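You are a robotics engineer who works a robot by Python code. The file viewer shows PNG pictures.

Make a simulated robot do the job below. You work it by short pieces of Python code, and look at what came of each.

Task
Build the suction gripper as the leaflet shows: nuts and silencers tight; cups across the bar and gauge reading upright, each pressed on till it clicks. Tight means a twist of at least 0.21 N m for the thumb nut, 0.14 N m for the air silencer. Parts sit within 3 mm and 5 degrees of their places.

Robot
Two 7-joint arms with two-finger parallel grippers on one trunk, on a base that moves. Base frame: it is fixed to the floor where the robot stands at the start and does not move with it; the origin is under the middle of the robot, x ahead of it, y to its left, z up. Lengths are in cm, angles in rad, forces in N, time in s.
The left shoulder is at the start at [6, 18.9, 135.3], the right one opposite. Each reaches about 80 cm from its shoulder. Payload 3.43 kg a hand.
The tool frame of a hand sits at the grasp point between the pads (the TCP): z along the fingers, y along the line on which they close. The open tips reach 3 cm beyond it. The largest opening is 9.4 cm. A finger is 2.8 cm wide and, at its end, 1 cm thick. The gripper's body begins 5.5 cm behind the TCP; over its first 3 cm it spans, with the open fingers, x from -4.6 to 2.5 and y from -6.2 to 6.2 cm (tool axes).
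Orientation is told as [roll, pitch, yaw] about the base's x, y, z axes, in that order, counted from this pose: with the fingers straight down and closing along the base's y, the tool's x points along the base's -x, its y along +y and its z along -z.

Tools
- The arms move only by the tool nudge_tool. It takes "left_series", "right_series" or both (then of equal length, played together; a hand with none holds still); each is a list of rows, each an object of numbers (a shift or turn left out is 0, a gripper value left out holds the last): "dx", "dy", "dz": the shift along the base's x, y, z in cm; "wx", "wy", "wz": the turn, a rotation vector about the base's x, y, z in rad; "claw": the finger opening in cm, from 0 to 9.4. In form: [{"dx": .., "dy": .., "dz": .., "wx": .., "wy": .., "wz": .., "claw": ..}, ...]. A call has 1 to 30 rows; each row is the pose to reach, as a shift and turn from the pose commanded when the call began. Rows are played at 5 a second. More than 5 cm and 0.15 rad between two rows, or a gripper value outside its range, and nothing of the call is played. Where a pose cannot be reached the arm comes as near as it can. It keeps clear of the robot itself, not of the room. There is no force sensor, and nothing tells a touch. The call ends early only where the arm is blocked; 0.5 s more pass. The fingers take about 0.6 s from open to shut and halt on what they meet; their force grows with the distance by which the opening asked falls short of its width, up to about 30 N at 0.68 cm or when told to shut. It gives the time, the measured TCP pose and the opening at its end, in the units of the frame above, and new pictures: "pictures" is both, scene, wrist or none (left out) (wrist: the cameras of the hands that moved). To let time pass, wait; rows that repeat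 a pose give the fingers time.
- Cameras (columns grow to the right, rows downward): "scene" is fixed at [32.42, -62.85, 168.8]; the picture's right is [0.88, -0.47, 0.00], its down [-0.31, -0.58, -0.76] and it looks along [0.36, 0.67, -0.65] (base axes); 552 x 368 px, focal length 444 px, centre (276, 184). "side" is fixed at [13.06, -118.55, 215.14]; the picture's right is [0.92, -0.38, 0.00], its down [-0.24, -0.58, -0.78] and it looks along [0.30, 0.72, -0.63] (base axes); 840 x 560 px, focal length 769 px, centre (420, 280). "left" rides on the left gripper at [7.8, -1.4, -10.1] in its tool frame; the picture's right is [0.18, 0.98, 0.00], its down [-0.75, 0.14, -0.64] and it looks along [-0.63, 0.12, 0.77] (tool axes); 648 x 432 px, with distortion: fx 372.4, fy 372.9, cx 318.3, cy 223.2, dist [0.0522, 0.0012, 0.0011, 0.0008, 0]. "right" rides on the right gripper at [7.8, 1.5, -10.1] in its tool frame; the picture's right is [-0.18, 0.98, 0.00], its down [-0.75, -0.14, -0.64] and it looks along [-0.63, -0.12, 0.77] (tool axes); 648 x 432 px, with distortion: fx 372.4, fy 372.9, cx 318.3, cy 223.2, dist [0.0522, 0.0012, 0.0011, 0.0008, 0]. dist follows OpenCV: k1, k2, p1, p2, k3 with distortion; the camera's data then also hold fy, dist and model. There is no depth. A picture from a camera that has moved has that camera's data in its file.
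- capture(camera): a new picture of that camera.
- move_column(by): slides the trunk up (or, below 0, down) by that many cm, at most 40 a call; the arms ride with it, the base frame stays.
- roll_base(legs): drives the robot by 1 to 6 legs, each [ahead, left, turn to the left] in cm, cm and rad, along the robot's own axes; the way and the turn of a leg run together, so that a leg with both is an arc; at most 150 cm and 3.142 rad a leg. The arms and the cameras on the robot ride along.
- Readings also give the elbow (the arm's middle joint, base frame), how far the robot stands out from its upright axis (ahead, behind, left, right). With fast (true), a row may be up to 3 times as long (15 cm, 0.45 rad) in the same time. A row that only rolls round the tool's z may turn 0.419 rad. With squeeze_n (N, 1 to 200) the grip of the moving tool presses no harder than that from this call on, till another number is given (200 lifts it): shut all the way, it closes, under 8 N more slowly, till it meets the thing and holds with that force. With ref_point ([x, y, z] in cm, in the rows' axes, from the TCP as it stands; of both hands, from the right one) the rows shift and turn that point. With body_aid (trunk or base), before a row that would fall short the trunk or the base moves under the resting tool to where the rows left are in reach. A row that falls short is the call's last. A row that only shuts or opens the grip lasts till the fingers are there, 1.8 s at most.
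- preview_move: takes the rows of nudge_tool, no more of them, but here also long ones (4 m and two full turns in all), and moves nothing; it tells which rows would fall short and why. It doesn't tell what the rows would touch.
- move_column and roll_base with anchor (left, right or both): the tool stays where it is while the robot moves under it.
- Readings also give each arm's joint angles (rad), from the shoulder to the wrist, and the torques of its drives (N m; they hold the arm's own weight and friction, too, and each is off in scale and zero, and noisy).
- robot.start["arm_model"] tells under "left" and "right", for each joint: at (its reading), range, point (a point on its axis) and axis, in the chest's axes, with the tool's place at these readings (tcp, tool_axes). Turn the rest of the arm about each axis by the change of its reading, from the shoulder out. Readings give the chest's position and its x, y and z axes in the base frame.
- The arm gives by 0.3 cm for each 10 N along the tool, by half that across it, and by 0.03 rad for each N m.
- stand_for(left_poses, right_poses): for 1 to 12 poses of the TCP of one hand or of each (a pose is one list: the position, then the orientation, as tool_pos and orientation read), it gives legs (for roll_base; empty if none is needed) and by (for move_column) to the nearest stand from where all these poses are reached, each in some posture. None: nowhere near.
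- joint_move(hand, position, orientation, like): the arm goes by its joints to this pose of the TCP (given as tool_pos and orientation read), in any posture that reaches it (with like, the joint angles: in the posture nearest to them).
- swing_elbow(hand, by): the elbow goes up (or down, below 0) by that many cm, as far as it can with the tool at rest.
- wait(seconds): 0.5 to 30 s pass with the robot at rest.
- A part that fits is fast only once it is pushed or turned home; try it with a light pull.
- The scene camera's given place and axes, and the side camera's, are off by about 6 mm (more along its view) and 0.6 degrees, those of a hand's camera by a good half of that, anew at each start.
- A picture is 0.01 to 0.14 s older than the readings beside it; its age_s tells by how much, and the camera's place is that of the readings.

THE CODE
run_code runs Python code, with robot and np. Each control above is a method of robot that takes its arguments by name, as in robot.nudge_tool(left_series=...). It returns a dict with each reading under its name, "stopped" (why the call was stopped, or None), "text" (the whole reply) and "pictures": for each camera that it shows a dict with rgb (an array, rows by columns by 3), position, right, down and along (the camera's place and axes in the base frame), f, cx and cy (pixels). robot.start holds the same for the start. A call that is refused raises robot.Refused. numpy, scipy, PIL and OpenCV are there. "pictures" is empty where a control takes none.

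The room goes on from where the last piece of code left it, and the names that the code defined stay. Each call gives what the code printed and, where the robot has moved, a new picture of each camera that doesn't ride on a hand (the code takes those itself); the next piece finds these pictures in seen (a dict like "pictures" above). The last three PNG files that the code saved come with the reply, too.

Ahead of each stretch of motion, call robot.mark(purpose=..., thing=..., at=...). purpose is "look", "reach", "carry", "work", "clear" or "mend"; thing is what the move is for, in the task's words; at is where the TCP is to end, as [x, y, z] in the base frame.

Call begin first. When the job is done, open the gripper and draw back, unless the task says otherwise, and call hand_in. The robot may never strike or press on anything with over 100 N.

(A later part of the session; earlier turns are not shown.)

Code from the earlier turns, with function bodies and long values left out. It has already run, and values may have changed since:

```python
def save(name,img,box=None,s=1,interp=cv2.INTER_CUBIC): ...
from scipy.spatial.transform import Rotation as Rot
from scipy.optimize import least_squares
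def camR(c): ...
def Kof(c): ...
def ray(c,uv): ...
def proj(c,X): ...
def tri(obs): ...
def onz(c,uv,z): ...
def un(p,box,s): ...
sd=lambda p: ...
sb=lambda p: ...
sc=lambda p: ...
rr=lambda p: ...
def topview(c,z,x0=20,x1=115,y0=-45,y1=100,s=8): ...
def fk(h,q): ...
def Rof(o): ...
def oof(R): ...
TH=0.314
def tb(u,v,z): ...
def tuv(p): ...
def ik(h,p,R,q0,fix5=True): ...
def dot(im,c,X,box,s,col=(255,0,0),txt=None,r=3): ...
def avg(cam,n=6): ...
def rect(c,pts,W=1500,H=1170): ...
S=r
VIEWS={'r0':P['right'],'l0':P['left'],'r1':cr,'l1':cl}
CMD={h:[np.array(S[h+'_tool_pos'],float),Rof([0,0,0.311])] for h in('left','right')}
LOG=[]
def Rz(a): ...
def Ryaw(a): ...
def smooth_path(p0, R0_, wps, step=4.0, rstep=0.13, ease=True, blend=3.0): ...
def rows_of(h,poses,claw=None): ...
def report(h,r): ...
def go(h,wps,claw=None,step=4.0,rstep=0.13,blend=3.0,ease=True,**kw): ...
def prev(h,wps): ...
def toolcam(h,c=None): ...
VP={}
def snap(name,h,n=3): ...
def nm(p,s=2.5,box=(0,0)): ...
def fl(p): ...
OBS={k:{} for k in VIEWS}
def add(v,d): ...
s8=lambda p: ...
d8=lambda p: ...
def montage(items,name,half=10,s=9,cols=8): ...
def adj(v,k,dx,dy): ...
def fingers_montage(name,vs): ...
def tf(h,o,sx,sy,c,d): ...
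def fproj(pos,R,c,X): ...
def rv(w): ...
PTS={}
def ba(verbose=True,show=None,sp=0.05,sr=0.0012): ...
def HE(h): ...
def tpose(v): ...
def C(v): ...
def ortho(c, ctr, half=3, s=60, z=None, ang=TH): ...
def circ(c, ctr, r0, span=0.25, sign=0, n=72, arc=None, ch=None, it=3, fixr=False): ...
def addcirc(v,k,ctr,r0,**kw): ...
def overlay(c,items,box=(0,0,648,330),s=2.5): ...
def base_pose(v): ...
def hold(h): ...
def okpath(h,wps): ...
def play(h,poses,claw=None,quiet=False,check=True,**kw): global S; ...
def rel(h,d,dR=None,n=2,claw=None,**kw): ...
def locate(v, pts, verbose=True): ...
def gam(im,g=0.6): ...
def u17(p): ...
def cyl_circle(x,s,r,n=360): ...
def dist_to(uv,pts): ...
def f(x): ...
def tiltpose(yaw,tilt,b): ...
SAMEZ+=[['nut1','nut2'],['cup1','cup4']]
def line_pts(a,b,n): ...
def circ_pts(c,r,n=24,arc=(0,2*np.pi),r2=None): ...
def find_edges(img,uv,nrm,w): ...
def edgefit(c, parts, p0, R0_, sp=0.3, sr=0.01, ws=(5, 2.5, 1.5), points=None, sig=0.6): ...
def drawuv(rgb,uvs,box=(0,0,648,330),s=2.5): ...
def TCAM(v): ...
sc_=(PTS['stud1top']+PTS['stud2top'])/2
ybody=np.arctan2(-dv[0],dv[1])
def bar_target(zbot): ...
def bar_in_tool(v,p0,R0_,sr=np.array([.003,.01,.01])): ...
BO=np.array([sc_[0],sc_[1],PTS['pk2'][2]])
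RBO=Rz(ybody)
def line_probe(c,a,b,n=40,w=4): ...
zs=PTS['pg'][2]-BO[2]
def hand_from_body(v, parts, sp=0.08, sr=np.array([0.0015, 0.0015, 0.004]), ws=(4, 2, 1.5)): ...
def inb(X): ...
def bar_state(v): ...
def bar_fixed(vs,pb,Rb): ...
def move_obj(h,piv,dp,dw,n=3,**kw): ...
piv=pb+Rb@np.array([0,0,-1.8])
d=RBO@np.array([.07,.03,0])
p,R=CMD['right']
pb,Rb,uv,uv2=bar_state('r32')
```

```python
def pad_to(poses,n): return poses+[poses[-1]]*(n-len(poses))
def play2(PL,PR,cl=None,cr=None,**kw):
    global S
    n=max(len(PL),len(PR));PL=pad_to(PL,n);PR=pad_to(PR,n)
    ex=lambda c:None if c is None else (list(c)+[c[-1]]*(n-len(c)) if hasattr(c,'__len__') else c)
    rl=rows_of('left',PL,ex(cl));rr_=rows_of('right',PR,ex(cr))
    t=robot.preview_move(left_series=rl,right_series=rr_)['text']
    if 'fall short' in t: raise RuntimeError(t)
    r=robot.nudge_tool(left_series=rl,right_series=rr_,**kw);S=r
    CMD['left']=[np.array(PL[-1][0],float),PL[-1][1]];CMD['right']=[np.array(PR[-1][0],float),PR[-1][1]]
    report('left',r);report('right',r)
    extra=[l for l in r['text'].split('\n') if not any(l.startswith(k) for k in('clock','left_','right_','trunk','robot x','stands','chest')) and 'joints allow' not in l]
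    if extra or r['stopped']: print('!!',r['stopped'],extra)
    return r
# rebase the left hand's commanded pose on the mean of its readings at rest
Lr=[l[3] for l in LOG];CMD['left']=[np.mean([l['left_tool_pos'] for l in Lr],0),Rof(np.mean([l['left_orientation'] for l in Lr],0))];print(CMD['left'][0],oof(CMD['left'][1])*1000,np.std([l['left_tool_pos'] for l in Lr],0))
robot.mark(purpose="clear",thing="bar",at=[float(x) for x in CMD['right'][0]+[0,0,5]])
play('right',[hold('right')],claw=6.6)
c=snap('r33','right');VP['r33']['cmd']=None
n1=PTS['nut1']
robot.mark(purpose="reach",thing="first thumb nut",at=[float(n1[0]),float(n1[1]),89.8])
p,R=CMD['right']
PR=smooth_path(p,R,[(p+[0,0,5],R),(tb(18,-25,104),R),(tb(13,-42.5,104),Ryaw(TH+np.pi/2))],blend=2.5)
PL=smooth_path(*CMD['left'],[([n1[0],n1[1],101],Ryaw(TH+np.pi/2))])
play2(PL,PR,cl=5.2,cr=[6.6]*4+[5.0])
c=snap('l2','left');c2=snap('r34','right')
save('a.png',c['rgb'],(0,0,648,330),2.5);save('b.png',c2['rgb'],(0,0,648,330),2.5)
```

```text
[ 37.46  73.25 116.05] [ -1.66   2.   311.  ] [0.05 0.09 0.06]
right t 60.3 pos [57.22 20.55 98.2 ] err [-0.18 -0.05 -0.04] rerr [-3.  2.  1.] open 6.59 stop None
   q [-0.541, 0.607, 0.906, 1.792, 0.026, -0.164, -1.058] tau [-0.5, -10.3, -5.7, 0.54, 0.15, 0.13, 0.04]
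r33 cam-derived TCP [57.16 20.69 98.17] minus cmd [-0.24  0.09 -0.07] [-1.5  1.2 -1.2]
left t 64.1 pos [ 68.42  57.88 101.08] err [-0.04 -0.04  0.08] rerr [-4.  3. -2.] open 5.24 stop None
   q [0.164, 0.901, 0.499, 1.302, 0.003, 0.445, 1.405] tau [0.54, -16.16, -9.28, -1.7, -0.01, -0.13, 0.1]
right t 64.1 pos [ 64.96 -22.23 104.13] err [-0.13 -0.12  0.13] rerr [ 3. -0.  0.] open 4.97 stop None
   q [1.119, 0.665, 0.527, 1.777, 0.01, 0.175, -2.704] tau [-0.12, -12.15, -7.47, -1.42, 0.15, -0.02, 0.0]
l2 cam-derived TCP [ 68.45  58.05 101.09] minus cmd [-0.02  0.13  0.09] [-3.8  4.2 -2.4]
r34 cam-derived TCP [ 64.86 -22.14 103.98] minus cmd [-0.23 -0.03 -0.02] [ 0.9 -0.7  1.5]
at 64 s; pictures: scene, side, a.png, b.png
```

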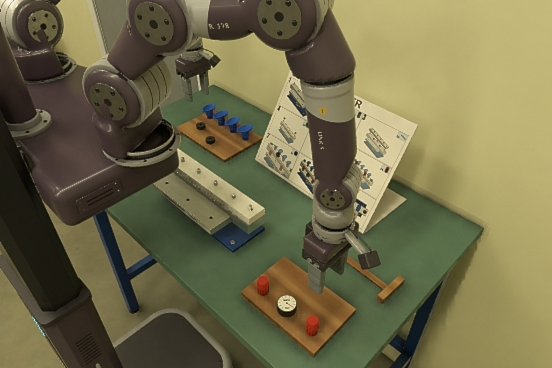

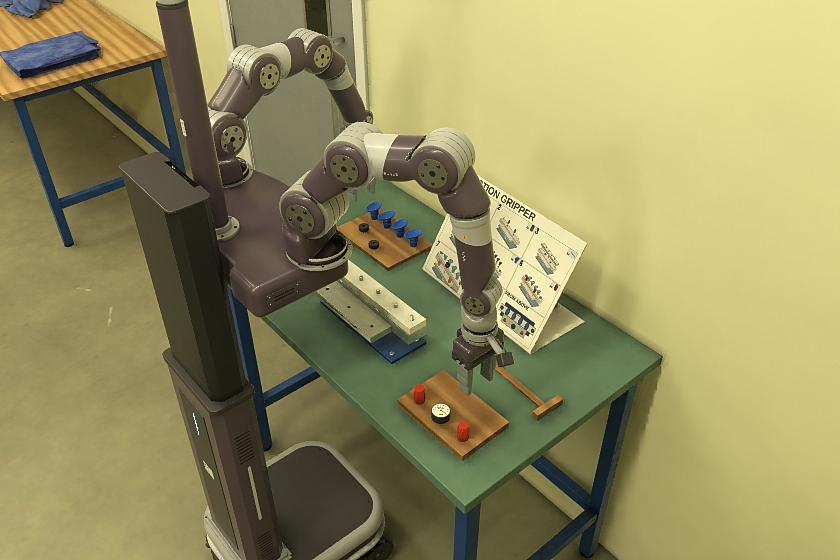

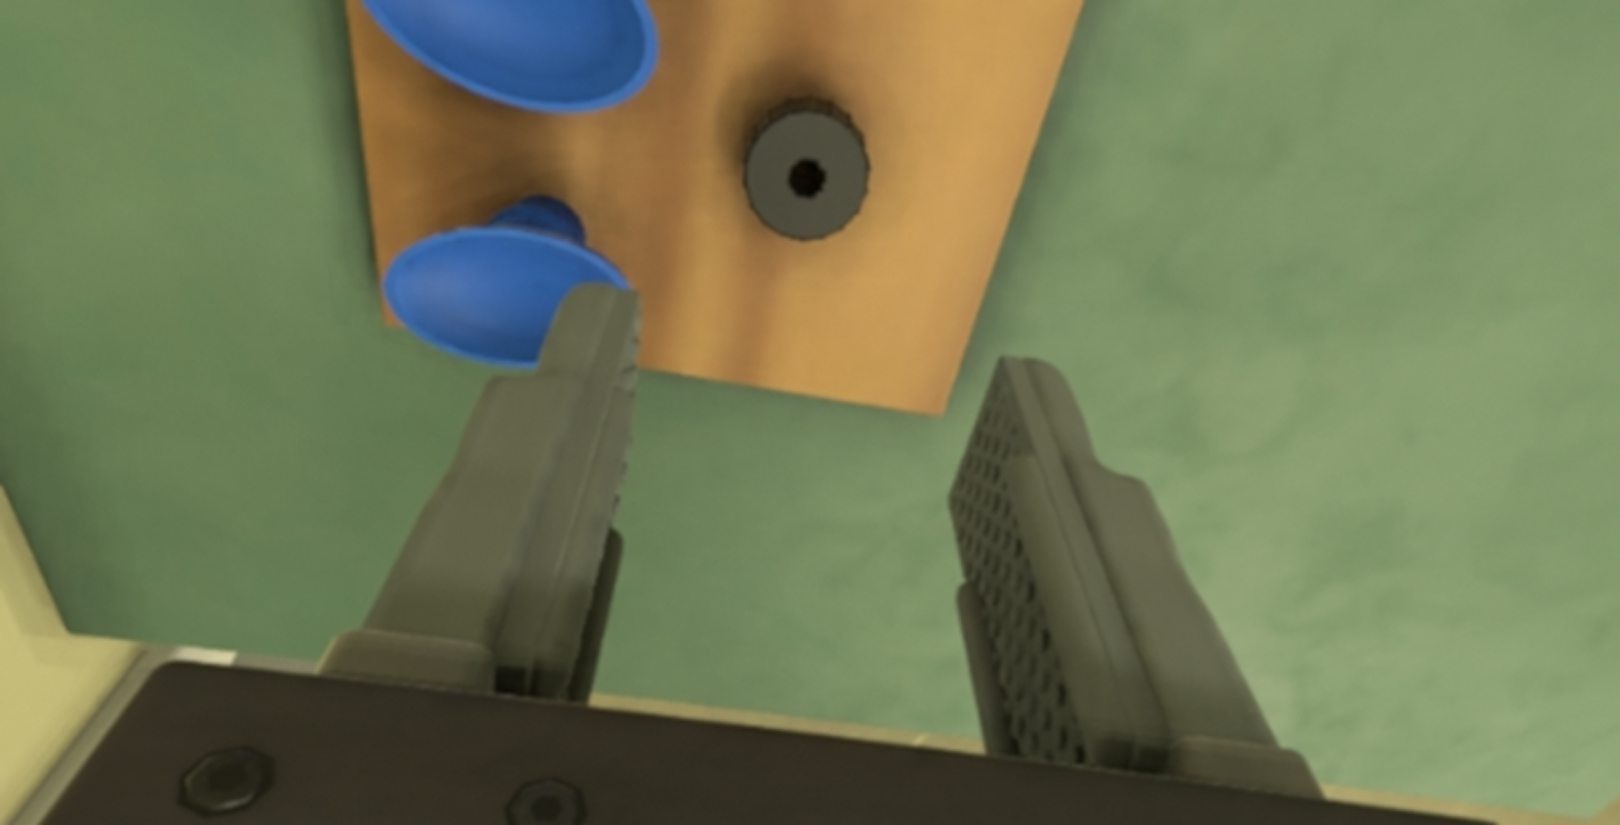

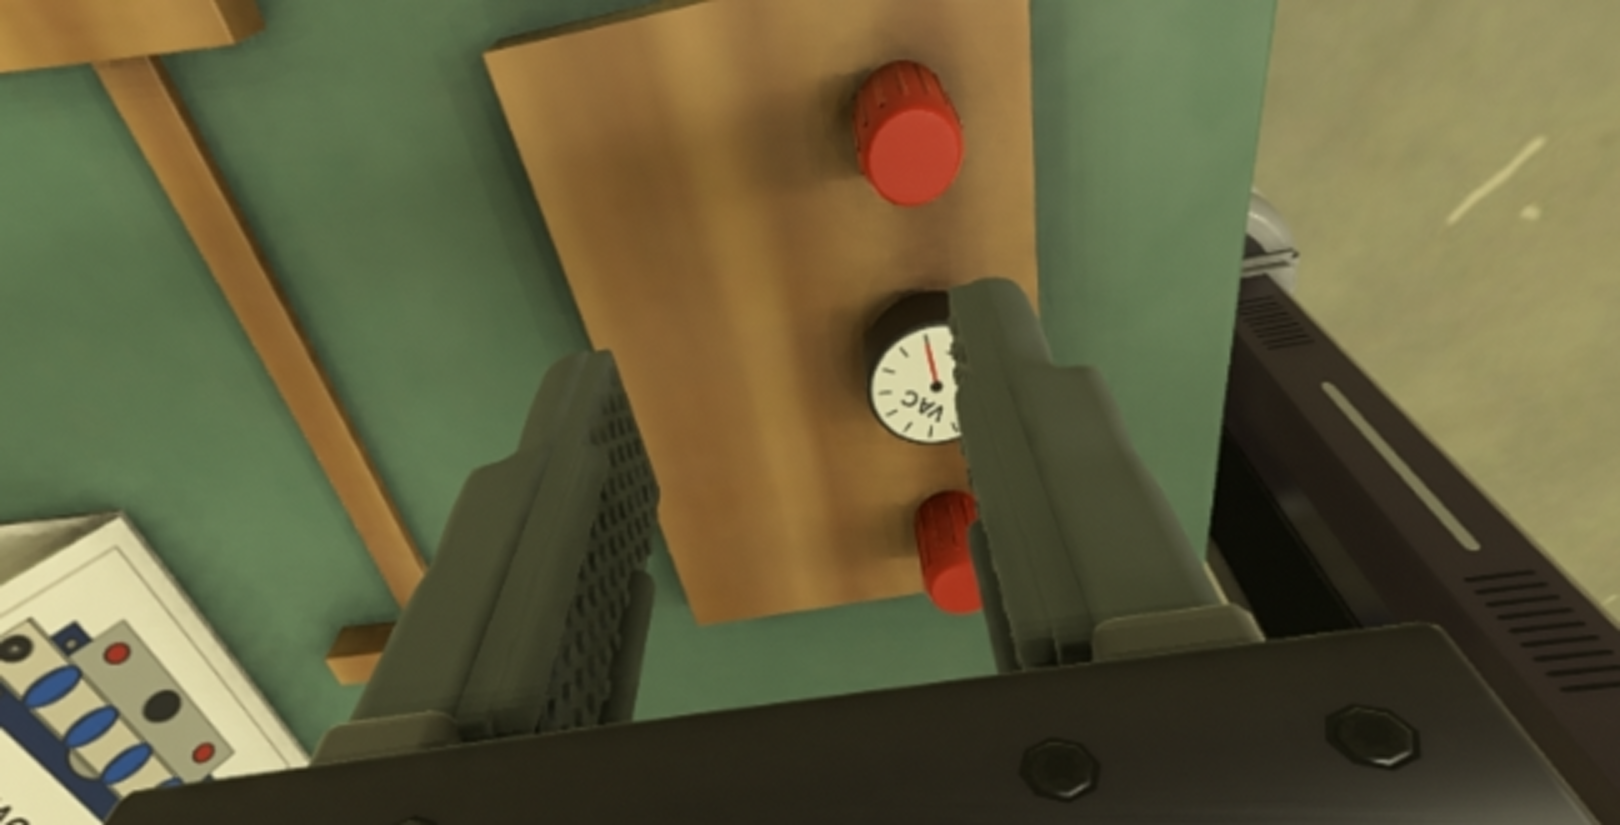

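```python
VP['l1']['read']=[CMD_l0 for CMD_l0 in (np.array([37.46,73.25,116.05]),Rof([-.0017,.002,.311]))]
add('l2',{'trL_nl':nm((942,415)),'trL_fl':nm((385,323)),'tab_fl':nm((69,632))})
add('l0',{'tab_nl':(493,25.5),'trL_nl':(354.5,284)})
add('side',{'trL_nl':sd((101,195)),'tab_fl':(381,176.5),'tab_nl':(200.5,254.5),'trL_fr':sd((490,258))})
add('scene0',{'trL_nl':sb((153,230))})
add('r18',{'tab_fl':nm((330,652)),'tab_nl':nm((1150,531))});add('r14',{'trL_nr':nm((1479,526))});add('r20',{'trL_fr':nm((3,716))});add('r28',{'trL_fr':nm((64,659))})
add('r34',{'gauge':nm((936,386)),'trR_fl':nm((701,625)),'trR_fr':nm((484,53))})
addcirc('r34','sil2',PTS['sil2'],1.05,ch=(-1,0,0),sign=1)
X=addcirc('l2','nut1',onz(C('l2'),nm((807,178)),87.8),.4,span=.15,sign=1)
print(circ(C('l2'),X,1.45,sign=1,arc=(TH+np.pi/2-1.6,TH+np.pi/2+1.6)))
SAMEZ+=[['trL_nl','trL_nr','trL_fl','trL_fr'],['tab_nl','tab_fl','tab_nr']]
it=[(v,k,OBS[v][k]) for v,k in[('l2','trL_nl'),('l2','trL_fl'),('l2','tab_fl'),('l0','tab_nl'),('l0','trL_nl'),('side','trL_nl'),('side','tab_fl'),('side','tab_nl'),('side','trL_fr'),('scene0','trL_nl'),('r18','tab_fl'),('r18','tab_nl'),('r14','trL_nr'),('r20','trL_fr'),('r28','trL_fr'),('r7','trL_nr'),('r18','trL_nr'),('r7','nut1'),('r7','nut2'),('r18','nut1'),('r18','nut2'),('side','trL_nr'),('scene0','trL_nr')]]
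montage(it,'a.png')
it2=fingers_montage('b.png',[('l2','left',5.22)]);print(it2)
```

```text
r34 sil2 [ 62.17 -23.06  90.63] 1.071 0.017
l2 nut1 [68.39 57.81 87.8 ] 0.425 0.015
(array([68.4, 57.8, 87.8]), np.float64(1.5149365320222803), 0.010176883724451136)
[('l2', '1.4,-1', array([252., 122.])), ('l2', '1.4,1', array([394., 146.])), ('l2', '-1.4,-1', array([247., 184.])), ('l2', '-1.4,1', array([374., 203.]))]
at 64 s; pictures: a.png, b.png
```

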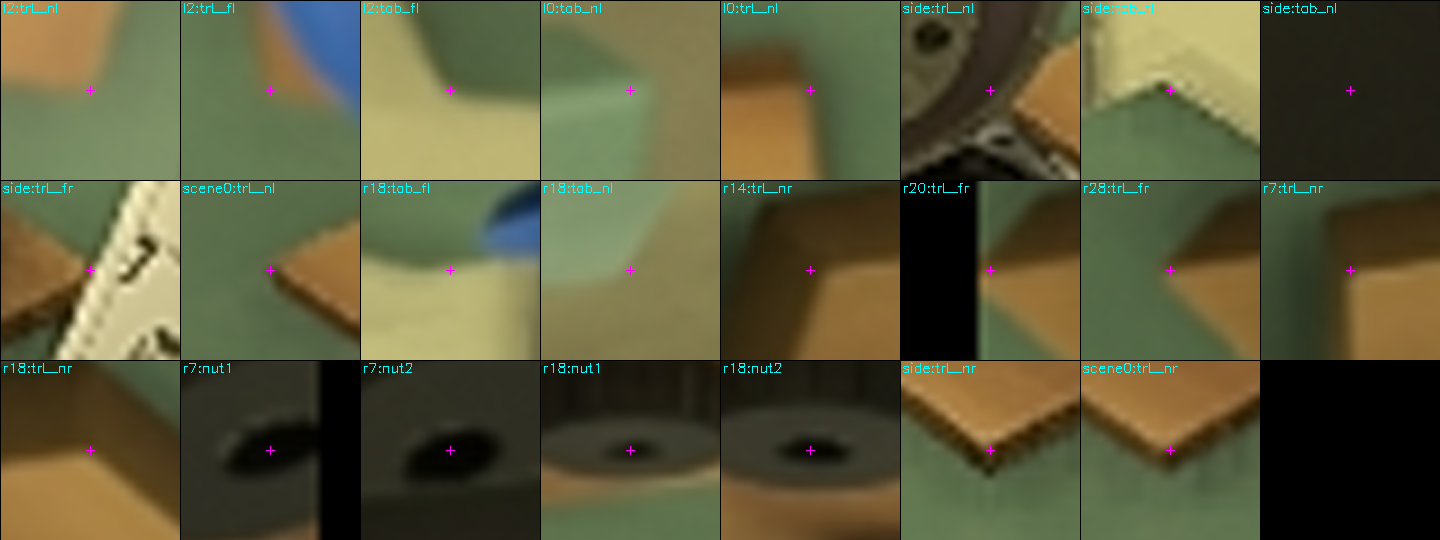

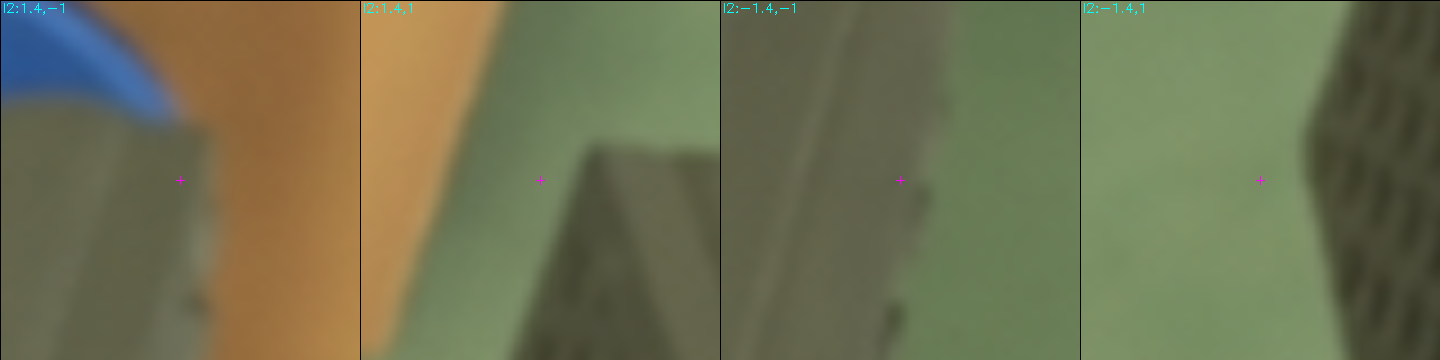

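```python
adj('l2','trL_nl',2,0);adj('l2','trL_fl',-2,8);adj('l2','tab_fl',-2,6);adj('l0','tab_nl',28,-12);adj('l0','trL_nl',-3,-10);adj('side','trL_nl',22,12);adj('side','tab_fl',-5,-7)
del OBS['side']['tab_nl'];del OBS['r18']['tab_fl'];del OBS['r18']['tab_nl'];del OBS['r20']['trL_fr'];del OBS['side']['trL_fr']
adj('r14','trL_nr',15,4);adj('r28','trL_fr',-5,2);adj('r7','nut1',3,-1);adj('r7','nut2',1,4);adj('r18','nut2',2,0)
tf('left',5.22,1,-1,(252,122),(213,123));tf('left',5.22,1,1,(394,146),(592-360,141));tf('left',5.22,-1,1,(374,203),(1301-1080,145))
ba(show=['nut1','nut2','trL_nl','trL_nr','trL_fl','tab_fl','sil1','sil2','gauge','stud1top','stud2top'],sp=0.07,sr=0.002)
n1=PTS['nut1'];pl,Rl=tpose('l2');p,R=CMD['left']
d=np.array([n1[0],n1[1],93.2])-pl
go('left',[(p+d,rv([.002,-.002,0])@R)],claw=4.8)
c=snap('l3','left')
X=addcirc('l3','nut1',PTS['nut1'],.42,span=.2,sign=1)
save('a.png',overlay(C('l3'),[(X,.42,(255,0,255)),(X,1.5,(255,0,255))]))
```

```text
side rms 0.41 {'trL_nl': [-2.4, -1.6]}
side [ 0.24  0.44 -0.59] [ 5.94 -0.56  0.88] sd [0.31 0.18 0.33]
scene [ 0.39 -0.19 -0.08] [-2.02 -1.5   7.25] sd [0.21 0.12 0.2 ]
right [-0.45  0.02 -0.02] [-2.24  7.37  5.14] sd [0.03 0.02 0.06]
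left [-0.36 -0.14  0.28] [-1.82 -2.68 -1.76] sd [0.04 0.02 0.06]
geo [ 1.37  2.99  0.1   2.41 -6.45  2.18  3.98]
sil1 [57.68 -9.84 90.73] uv [  9.74 -28.55] sd [0.06 0.08 0.1 ]
sil2 [ 62.18 -23.09  90.73] uv [  9.93 -42.54] sd [0.04 0.05 0.1 ]
trL_nl [61.02 62.39 86.05] uv [35.22 39.12] sd [0.08 0.09 0.09]
stud2top [62.15  5.35 98.17] uv [ 18.68 -15.48] sd [0.03 0.03 0.06]
gauge [ 59.95 -16.48  89.43] uv [  9.85 -35.57] sd [0.04 0.03 0.08]
nut2 [68.21 48.83 87.88] uv [37.87 24.  ] sd [0.06 0.08 0.09]
trL_nr [68.65 38.8  86.05] uv [35.2  14.33] sd [0.06 0.08 0.09]
nut1 [68.4  57.79 87.88] uv [40.82 32.47] sd [0.05 0.08 0.09]
tab_fl [84.19 87.02 84.71] uv [64.87 55.4 ] sd [0.14 0.31 0.18]
stud1top [52.37 35.78 98.17] uv [18.78 16.48] sd [0.04 0.06 0.07]
left t 65.3 pos [68.16 57.62 93.03] err [-0.26 -0.14 -0.13] rerr [ 3.  5. -1.] open 4.84 stop None
   q [0.157, 1.162, 0.44, 1.19, -0.012, 0.349, 1.428] tau [0.2, -16.59, -8.13, -0.92, -0.04, -0.18, 0.16]
l3 cam-derived TCP [68.14 57.78 92.98] minus cmd [-0.28  0.01 -0.18] [ 1.8  5.  -2.3]
l3 nut1 [68.45 57.88 87.88] 0.428 0.013
at 65 s; pictures: scene, side, a.png
```

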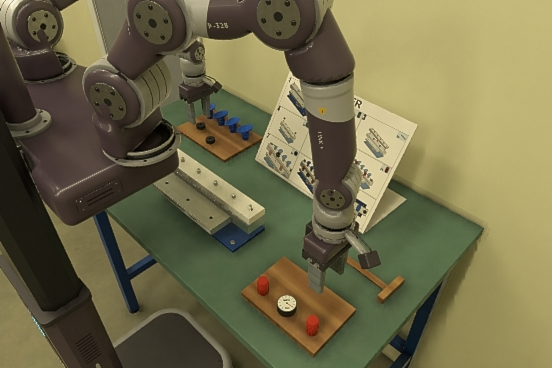

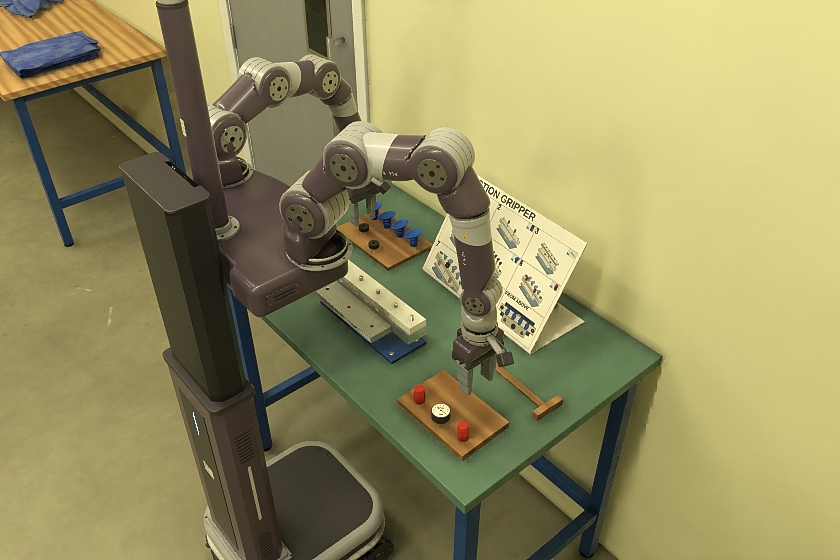

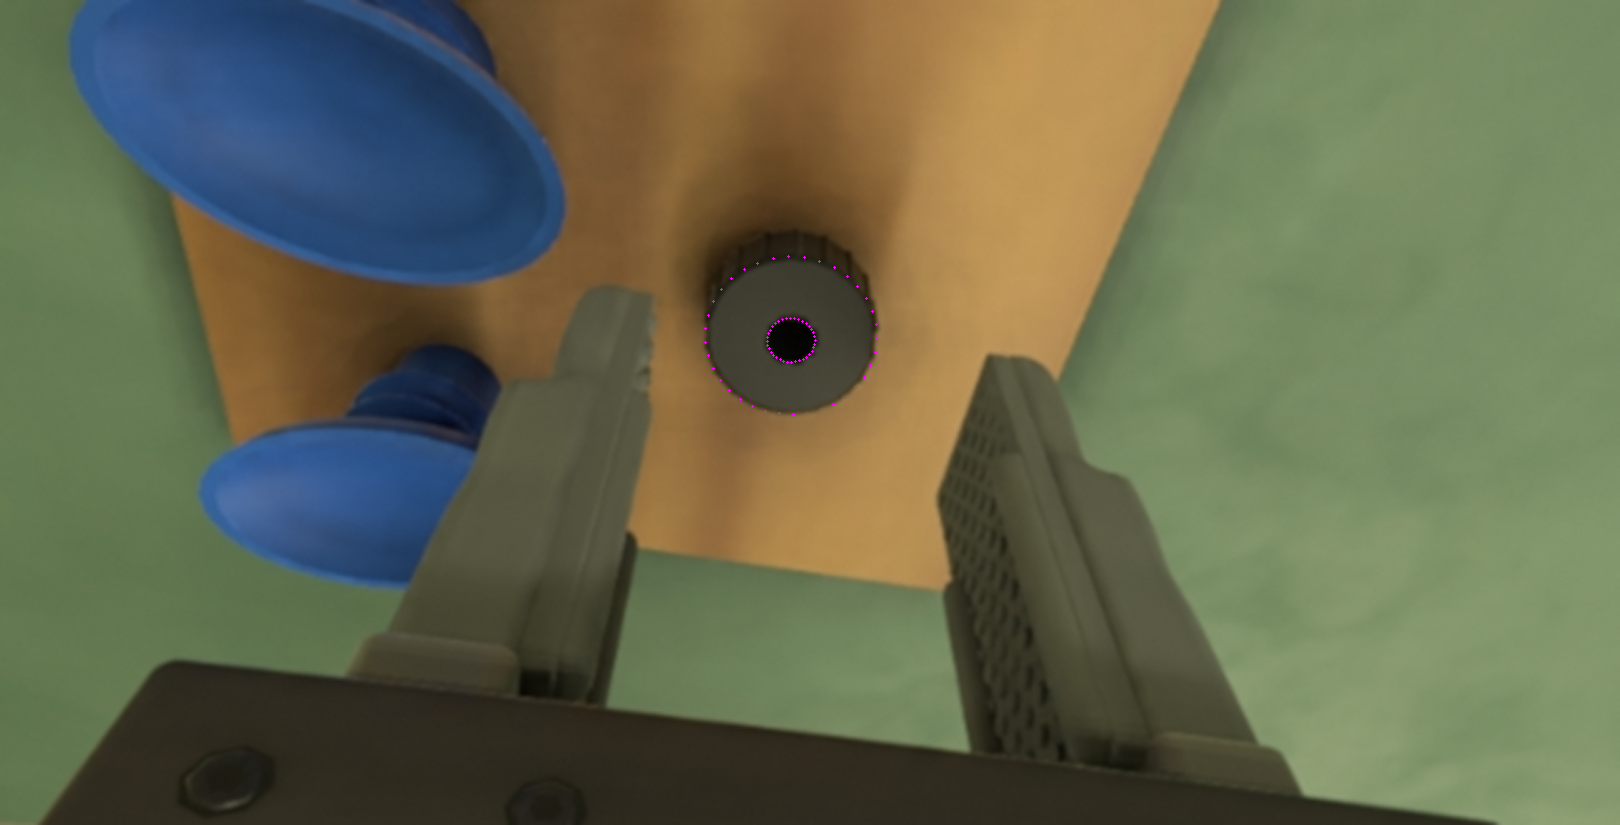

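```python
del OBS['side']['trL_nl']
def ellfit(c,ctr,ang,a=2.9,b=1.5,arc=(0,2*np.pi),n=90,free=True,ws=(8,4,2),excl=None):
    x=np.array([ctr[0],ctr[1],ang,a,b]);z=ctr[2];cR=camR(c);th=np.linspace(*arc,n,endpoint=False)
    def pts(x,th): return np.array([x[0],x[1],z])+np.stack([x[3]*np.cos(th),x[4]*np.sin(th),0*th],1)@Rz(x[2]).T
    img=c['rgb'].astype(np.float32);blue=np.clip((img[...,2]-img[...,0])/(img.sum(2)+30)*600+100,0,255);blue=np.dstack([blue]*3)
    for w in ws:
        uv=fproj(c['position'],cR,c,pts(x,th));t=fproj(c['position'],cR,c,pts(x,th+.01))-uv;t/=np.linalg.norm(t,axis=1)[:,None];nrm=np.stack([-t[:,1],t[:,0]],1)
        E,ok=find_edges(blue if w>2 else c['rgb'],uv,nrm,w)
        if excl is not None: ok&=~excl(uv)
        s=least_squares(lambda y:np.r_[((fproj(c['position'],cR,c,pts(y,th[ok]))-E[ok])*nrm[ok]).sum(1),(y[3:]-[a,b])/(1 if free else .002)],x,loss='cauchy',f_scale=.7);x=s.x
    return x,fproj(c['position'],cR,c,pts(x,th)),np.median(np.abs(s.fun))
ba(show=['nut1'],sp=0.07,sr=0.002)
save('a.png',np.hstack([ortho(C(v),np.array([*tb(44,32.5,0)[:2],90.25]),(8,7),50) for v in('l2','l3')]))
he=HE('left')
for nme,u in(('outer step',(1135,480)),('outer up',(1250,745)),('tip outer',(1055,375)),('step in',(1087,465))):
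    o,v=ray(he,nm(u));t=(1.37-o[0])/v[0];print(nme,o+t*v)
```

```text
side [ 0.05  0.54 -0.62] [ 5.47 -1.78  0.4 ] sd [0.3  0.17 0.33]
scene [ 0.39 -0.2  -0.11] [-1.76 -1.75  7.37] sd [0.21 0.11 0.2 ]
right [-0.45  0.02 -0.02] [-2.23  7.15  5.1 ] sd [0.03 0.02 0.06]
left [-0.36 -0.14  0.28] [-1.93 -3.02 -1.5 ] sd [0.03 0.02 0.06]
geo [ 1.37  2.99  0.1   2.41 -6.45  2.18  3.98]
nut1 [68.41 57.85 87.86] uv [40.86 32.52] sd [0.04 0.06 0.09]
outer step [1.37 4.   0.06]
outer up [ 1.37  3.85 -4.22]
tip outer [1.37 3.5  2.62]
step in [1.37 3.4  0.24]
at 65 s; pictures: a.png
```

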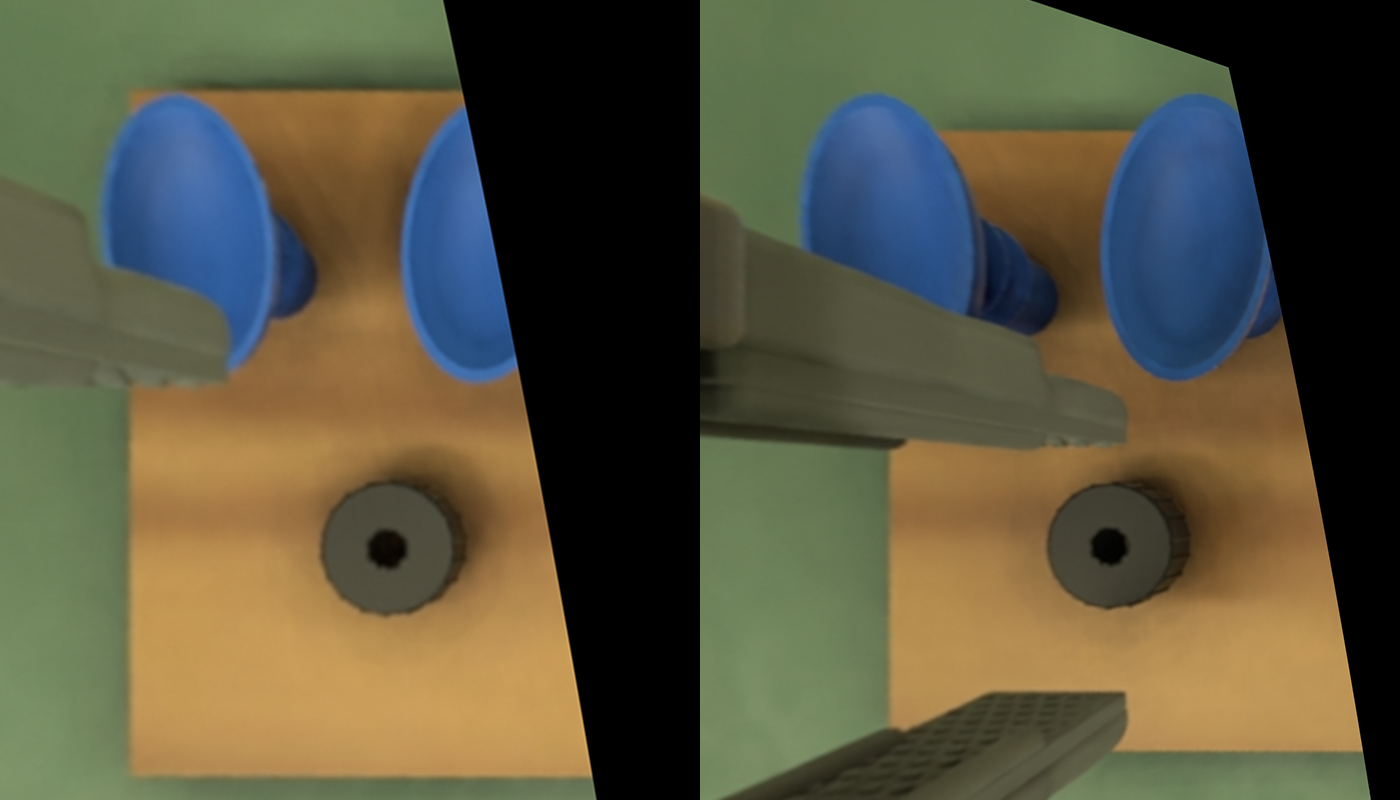

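```python
n1=PTS['nut1'];pl,Rl=tpose('l3');p,R=CMD['left']
d=np.array([n1[0],n1[1],89.62])-pl;dw=Rot.from_matrix(Ryaw(TH+np.pi/2)@Rl.T).as_rotvec()*[1,1,0];print(d,dw)
play('left',[(p+d*[.8,.8,.45],rv(dw*.7)@R),(p+d*[1,1,.85],rv(dw)@R),(p+d,rv(dw)@R)],claw=4.2)
c=snap('l4','left');VP['l4']['cmd']=None
X=addcirc('l4','nut1',PTS['nut1'],.42,span=.2,sign=1)
pl,Rl=tpose('l4');print('in tool',Rl.T@(X-pl));print(circ(C('l4'),X,1.5,sign=1,arc=(TH+np.pi/2-1.2,TH+np.pi/2+1.2)))
save('a.png',overlay(C('l4'),[(X,.42,(255,0,255)),(X,1.5,(255,0,255))]))
```

```text
[ 0.21  0.17 -3.43] [-0. -0.  0.]
left t 66.1 pos [68.34 57.76 89.84] err [-0.28 -0.17  0.11] rerr [ 3.  1. -1.] open 4.25 stop None
   q [0.161, 1.278, 0.417, 1.094, 0.005, 0.346, 1.407] tau [0.4, -16.5, -7.94, -1.29, 0.05, -0.21, 0.08]
l4 cam-derived TCP [68.35 57.76 89.93] minus cmd [-0.28 -0.17  0.2 ] [ 2.4 -0.1 -1.3]
l4 nut1 [68.31 57.8  87.86] 0.429 0.012
in tool [-0.05  0.03  2.03]
(array([68.32, 57.78, 87.86]), np.float64(1.5028695521331965), 0.0060571364271996275)
at 66 s; pictures: scene, side, a.png
```

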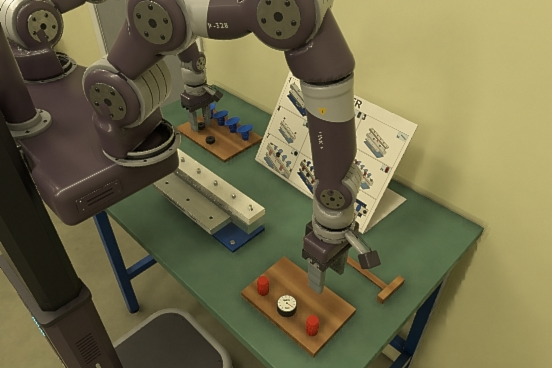

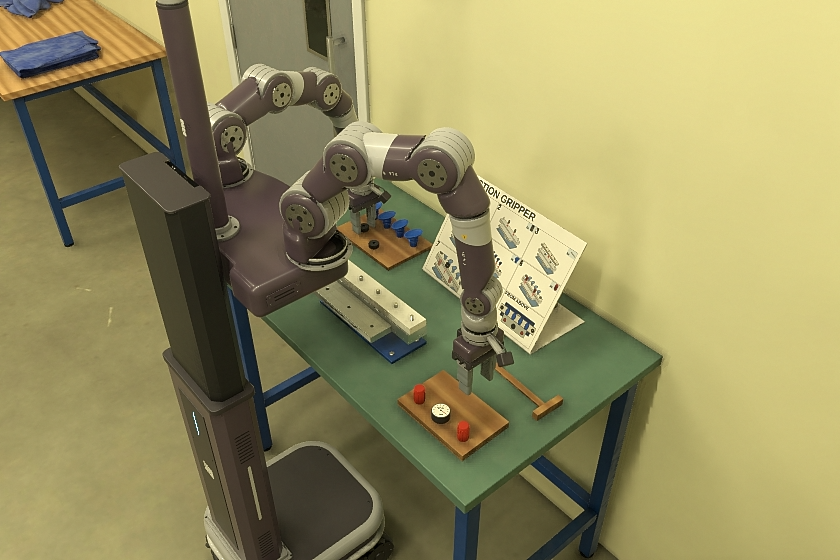

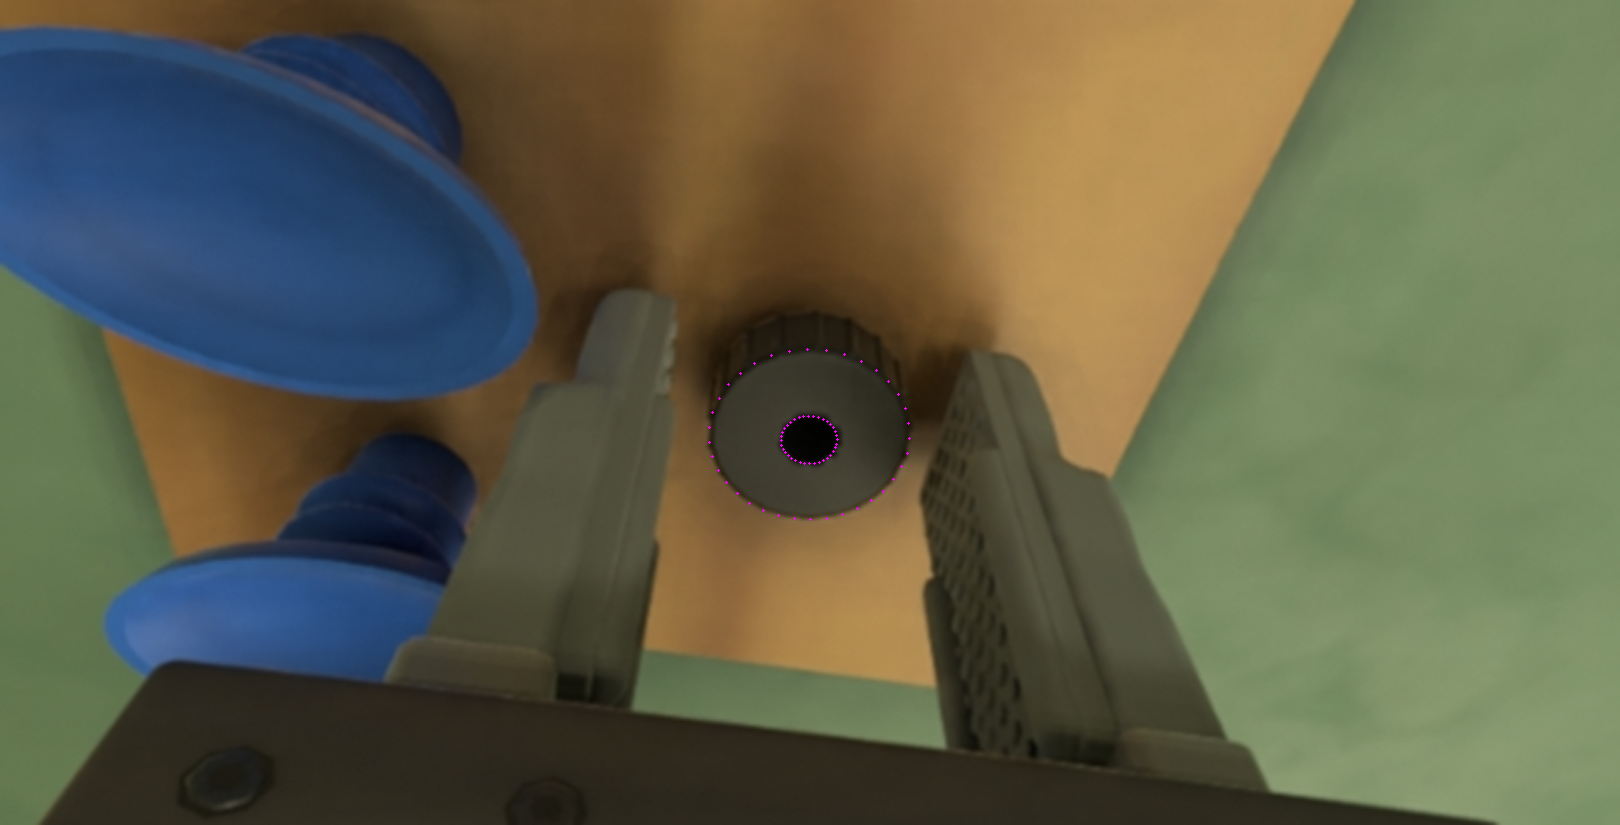

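```python
p,R=CMD['left'];d=np.array([0,0,-.28])
play('left',[(p+d,R)]*4,claw=[3.6,0,0,0],squeeze_n=25)
assert 2.7<S['left_opening']<3.15
c=snap('l5','left');VP['l5']['cmd']=None
X,r_,e=circ(C('l5'),PTS['nut1'],.42,span=.2,sign=1);pl,Rl=tpose('l5');print('in tool',Rl.T@(X-pl),r_)
s1=PTS['stud1top']
robot.mark(purpose="carry",thing="first thumb nut onto the left stud",at=[float(s1[0]),float(s1[1]),101.7])
p,R=CMD['left'];RN=Ryaw(TH+2.4)
go('left',[(p+[0,0,6],R),(tb(28,22,104.5),Ryaw(TH+2.1)),([s1[0]+.1,s1[1]+.05,104.3],RN)],blend=3)
c=snap('l6','left');VP['l6']['cmd']=None
save('a.png',c['rgb'],(0,0,648,330),2.5)
```

```text
left t 67.4 pos [68.47 57.82 89.63] err [-0.15 -0.11  0.18] rerr [ 3.  6. -1.] open 2.89 stop None
   q [0.159, 1.293, 0.412, 1.08, -0.005, 0.356, 1.419] tau [0.4, -16.3, -8.18, -1.18, 0.01, -0.12, 0.08]
l5 cam-derived TCP [68.49 57.93 89.59] minus cmd [-0.13  0.    0.14] [ 3.6  5.5 -0.3]
in tool [-0.06  0.    1.75] 0.4321245543716395
left t 70.1 pos [ 52.23  35.73 104.39] err [-0.23 -0.1   0.09] rerr [-1.  0. -2.] open 2.89 stop None
   q [-0.415, 0.157, 1.115, 1.859, 0.286, 0.01, 2.529] tau [0.62, -8.08, -6.63, 0.05, 0.04, -0.08, 0.11]
l6 cam-derived TCP [ 52.24  35.83 104.42] minus cmd [-0.22  0.    0.12] [-2.3  0.5 -1.5]
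at 70 s; pictures: scene, side, a.png
```

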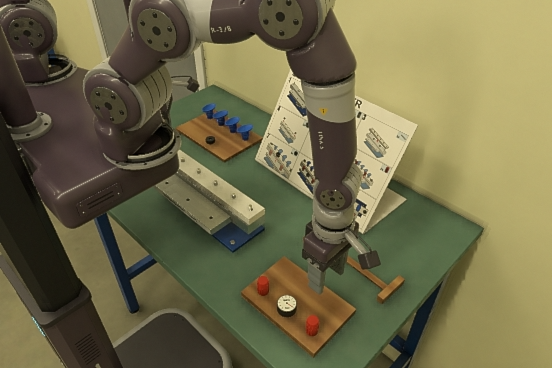

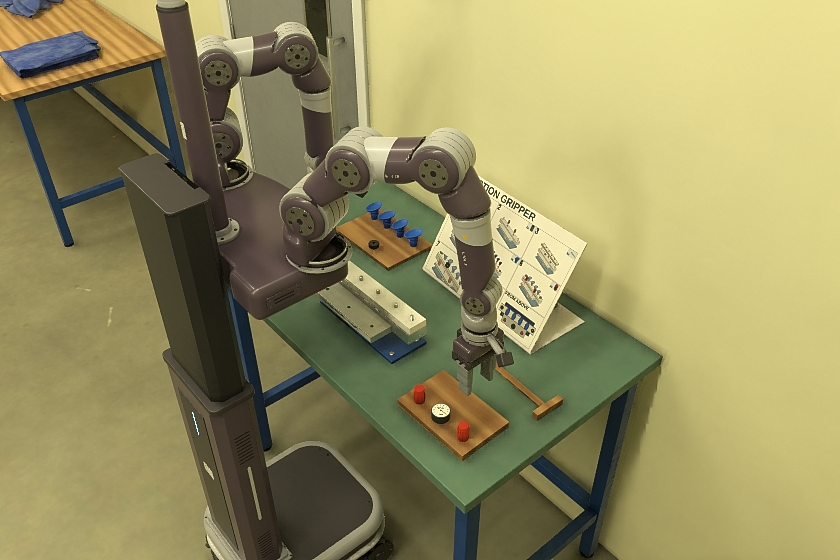

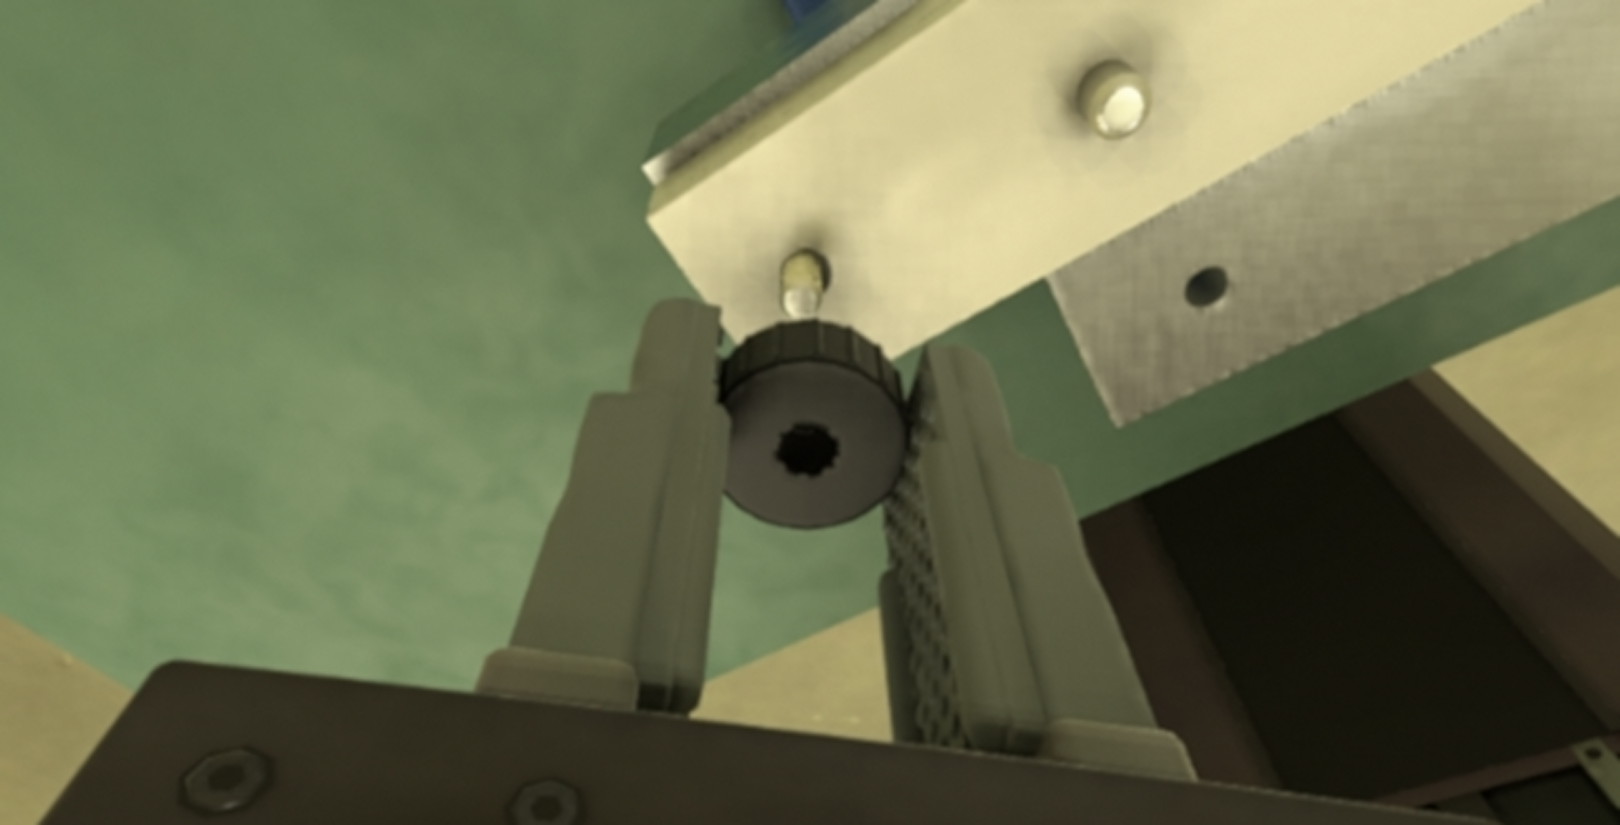

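```python
add('l6',{'stud1top':nm((801,301)),'bodyL_f':nm((641,167)),'shL_n':nm((1117,428)),'BL_f':nm((646,219)),'P1':nm((1119,107))})
addcirc('l6','ps1',PTS['ps1'],.47,sign=1)
SAMEZ[5].append('shL_n')
montage([('l6',k,u) for k,u in OBS['l6'].items()]+[('r7','stud1top',OBS['r7']['stud1top']),('r7','bodyL_f',OBS['r7']['bodyL_f']),('r18','shL_n',OBS['r18']['shL_n']),('r18','bodyL_f',OBS['r18']['bodyL_f'])],'a.png',half=14,s=9,cols=5)
```

```text
l6 ps1 [48.51 27.21 93.75] 0.463 0.011
at 70 s; pictures: a.png
```

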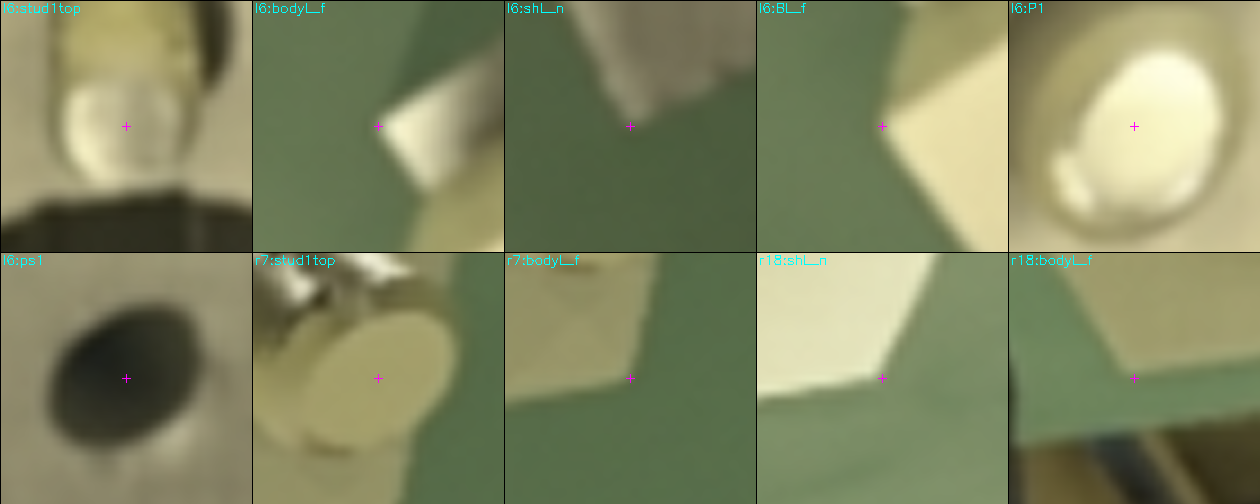

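```python
adj('l6','stud1top',-2,6);adj('l6','bodyL_f',-1,-3);adj('l6','shL_n',3,0);adj('l6','P1',15,2);adj('r7','stud1top',0,2);adj('r18','shL_n',-4,-2);adj('r18','bodyL_f',-9,-4);adj('l6','BL_f',-1,-1)
ba(show=['nut1','stud1top','stud2top','ps1','bodyL_f','shL_n','pg'],sp=0.07,sr=0.002)
def setbody():
    global BO,RBO,sc_,ybody,zs
    sc_=(PTS['stud1top']+PTS['stud2top'])/2;dv=PTS['stud1top']-PTS['stud2top'];ybody=np.arctan2(-dv[0],dv[1]);BO=np.array([sc_[0],sc_[1],PTS['pk2'][2]]);RBO=Rz(ybody);zs=PTS['pg'][2]-BO[2]
setbody()
for k in['stud1top','stud2top','pk1','pk2','bodyR_n','bodyR_f','bodyL_f','pg','ps1','ps2','shR_f','shL_n']: print(k,inb(PTS[k]))
print('bar corner',inb(onz(C('l6'),OBS['l6']['BL_f'],BO[2]+1.8)),'peg',inb(onz(C('l6'),OBS['l6']['P1'],BO[2]+2.92)))
def nut_in_tool(v,g=np.array([-.06,0,1.75])):
    t=TCAM(v);out=[]
    X,r_,e=circ(t,g,.43,span=.15,sign=1);X2,r2,e2=circ(t,X,1.5,span=.12,sign=1,arc=(np.pi-1.1,np.pi+1.1),fixr=True);print(' nut hole',X,round(r_,3),'rim',X2,round(e2,3));return (X+X2)/2
nt=nut_in_tool('l6');nut_in_tool('l5')
pl,Rl=tpose('l6');print('nut bottom - stud',pl+Rl@(nt+[0,0,1.8])-PTS['stud1top'],Rl[:,2])
```

```text
side [ 0.1   0.52 -0.69] [ 5.77 -1.68  0.62] sd [0.3  0.17 0.32]
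scene [ 0.41 -0.23 -0.16] [-1.34 -1.74  7.57] sd [0.21 0.11 0.19]
right [-0.45  0.02 -0.01] [-2.27  6.89  5.03] sd [0.03 0.02 0.06]
left [-0.36 -0.14  0.29] [-2.06 -3.52 -1.35] sd [0.03 0.02 0.06]
geo [ 1.37  2.99  0.1   2.41 -6.45  2.18  3.98]
stud2top [62.16  5.35 98.17] uv [ 18.69 -15.48] sd [0.03 0.03 0.06]
ps1 [48.42 27.19 93.75] uv [12.37  9.53] sd [0.04 0.05 0.06]
pg [51.18 18.62 93.75] uv [12.35  0.54] sd [0.03 0.04 0.06]
nut1 [68.39 57.81 87.9 ] uv [40.82 32.49] sd [0.04 0.06 0.09]
bodyL_f [54.44 38.53 94.98] uv [21.6  18.46] sd [0.03 0.04 0.06]
stud1top [52.38 35.8  98.17] uv [18.79 16.5 ] sd [0.03 0.04 0.06]
shL_n [45.07 29.2  93.76] uv [ 9.8  12.48] sd [0.05 0.05 0.06]
stud1top [ 0.   15.99  3.19]
stud2top [  0.   -15.99   3.18]
pk1 [-0.02  6.67 -0.  ]
pk2 [-0.   -6.72  0.  ]
bodyR_n [ -2.77 -17.97  -0.  ]
bodyR_f [  2.8  -17.98  -0.  ]
bodyL_f [ 2.8  17.96 -0.01]
pg [-6.39  0.01 -1.23]
ps1 [-6.4   9.   -1.23]
ps2 [-6.39 -9.   -1.23]
shR_f [ -2.85 -11.99  -1.23]
shL_n [-8.97 11.95 -1.23]
bar corner [ 2.36 17.92  1.8 ] peg [-0.06  9.94  2.92]
 nut hole [-0.04  0.01  1.75] 0.451 rim [-0.04 -0.    1.75] 0.007
 nut hole [-0.06  0.    1.75] 0.431 rim [-0.04 -0.01  1.75] 0.005
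nut bottom - stud [-0.23 -0.02  2.69] [-0. -0. -1.]
at 70 s; pictures: none, as the robot has not moved
```

```python
e=pl+Rl@(nt+[0,0,1.8])-PTS['stud1top'];p,R=CMD['left'];d=-e*[.85,.85,0]+[0,0,-2.3]
play('left',[(p+d*[.8,.8,.45],R),(p+d*[1,1,.85],R),(p+d,R)])
c=snap('l7','left');VP['l7']['cmd']=None
def B(u,v,z): return np.array([u,v,z],float)
# bar edges as they lie, taken from the last picture
def probe_line(c,a,b,n=30,w=4):
    X,T=line_pts(BO+RBO@np.array(a,float),BO+RBO@np.array(b,float),n);cR=camR(c);uv=fproj(c['position'],cR,c,X);t=fproj(c['position'],cR,c,X+.01*T)-uv;t/=np.linalg.norm(t,axis=1)[:,None]
    E,ok=find_edges(c['rgb'],uv,np.stack([-t[:,1],t[:,0]],1),w);Y=np.array([inb(onz(c,e,X[0,2])) for e in E[ok]]);return np.median(Y,0),Y.std(0),ok.sum()
print(probe_line(C('l6'),[2.4,11.5,1.8],[2.4,17.6,1.8],w=2.5),probe_line(C('l6'),[-2.55,12.5,1.8],[-2.55,15,1.8]),probe_line(C('l6'),[2.2,17.93,1.8],[0,17.93,1.8]),probe_line(C('l6'),[-8.5,11.97,zs],[-4.5,11.97,zs]))
save('a.png',c['rgb'],(0,0,648,330),2.5)
```

```text
left t 70.9 pos [ 52.56  35.7  102.2 ] err [-0.1  -0.15  0.2 ] rerr [-0.  2.  0.] open 2.89 stop None
   q [-0.419, 0.182, 1.229, 1.723, 0.304, 0.01, 2.517] tau [0.16, -8.66, -7.02, 0.06, -0.03, -0.04, 0.05]
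l7 cam-derived TCP [ 52.5   35.62 102.14] minus cmd [-0.16 -0.23  0.14] [-1.   2.6 -0.1]
(array([ 2.38, 14.65,  1.8 ]), array([0.01, 1.76, 0.  ]), np.int64(29)) (array([-2.6 , 13.75,  1.8 ]), array([0.01, 0.75, 0.  ]), np.int64(30)) (array([ 1.1 , 17.93,  1.8 ]), array([0.65, 0.05, 0.  ]), np.int64(30)) (array([-6.5 , 12.  , -1.23]), array([1.19, 0.01, 0.  ]), np.int64(30))
at 71 s; pictures: scene, side, a.png
```

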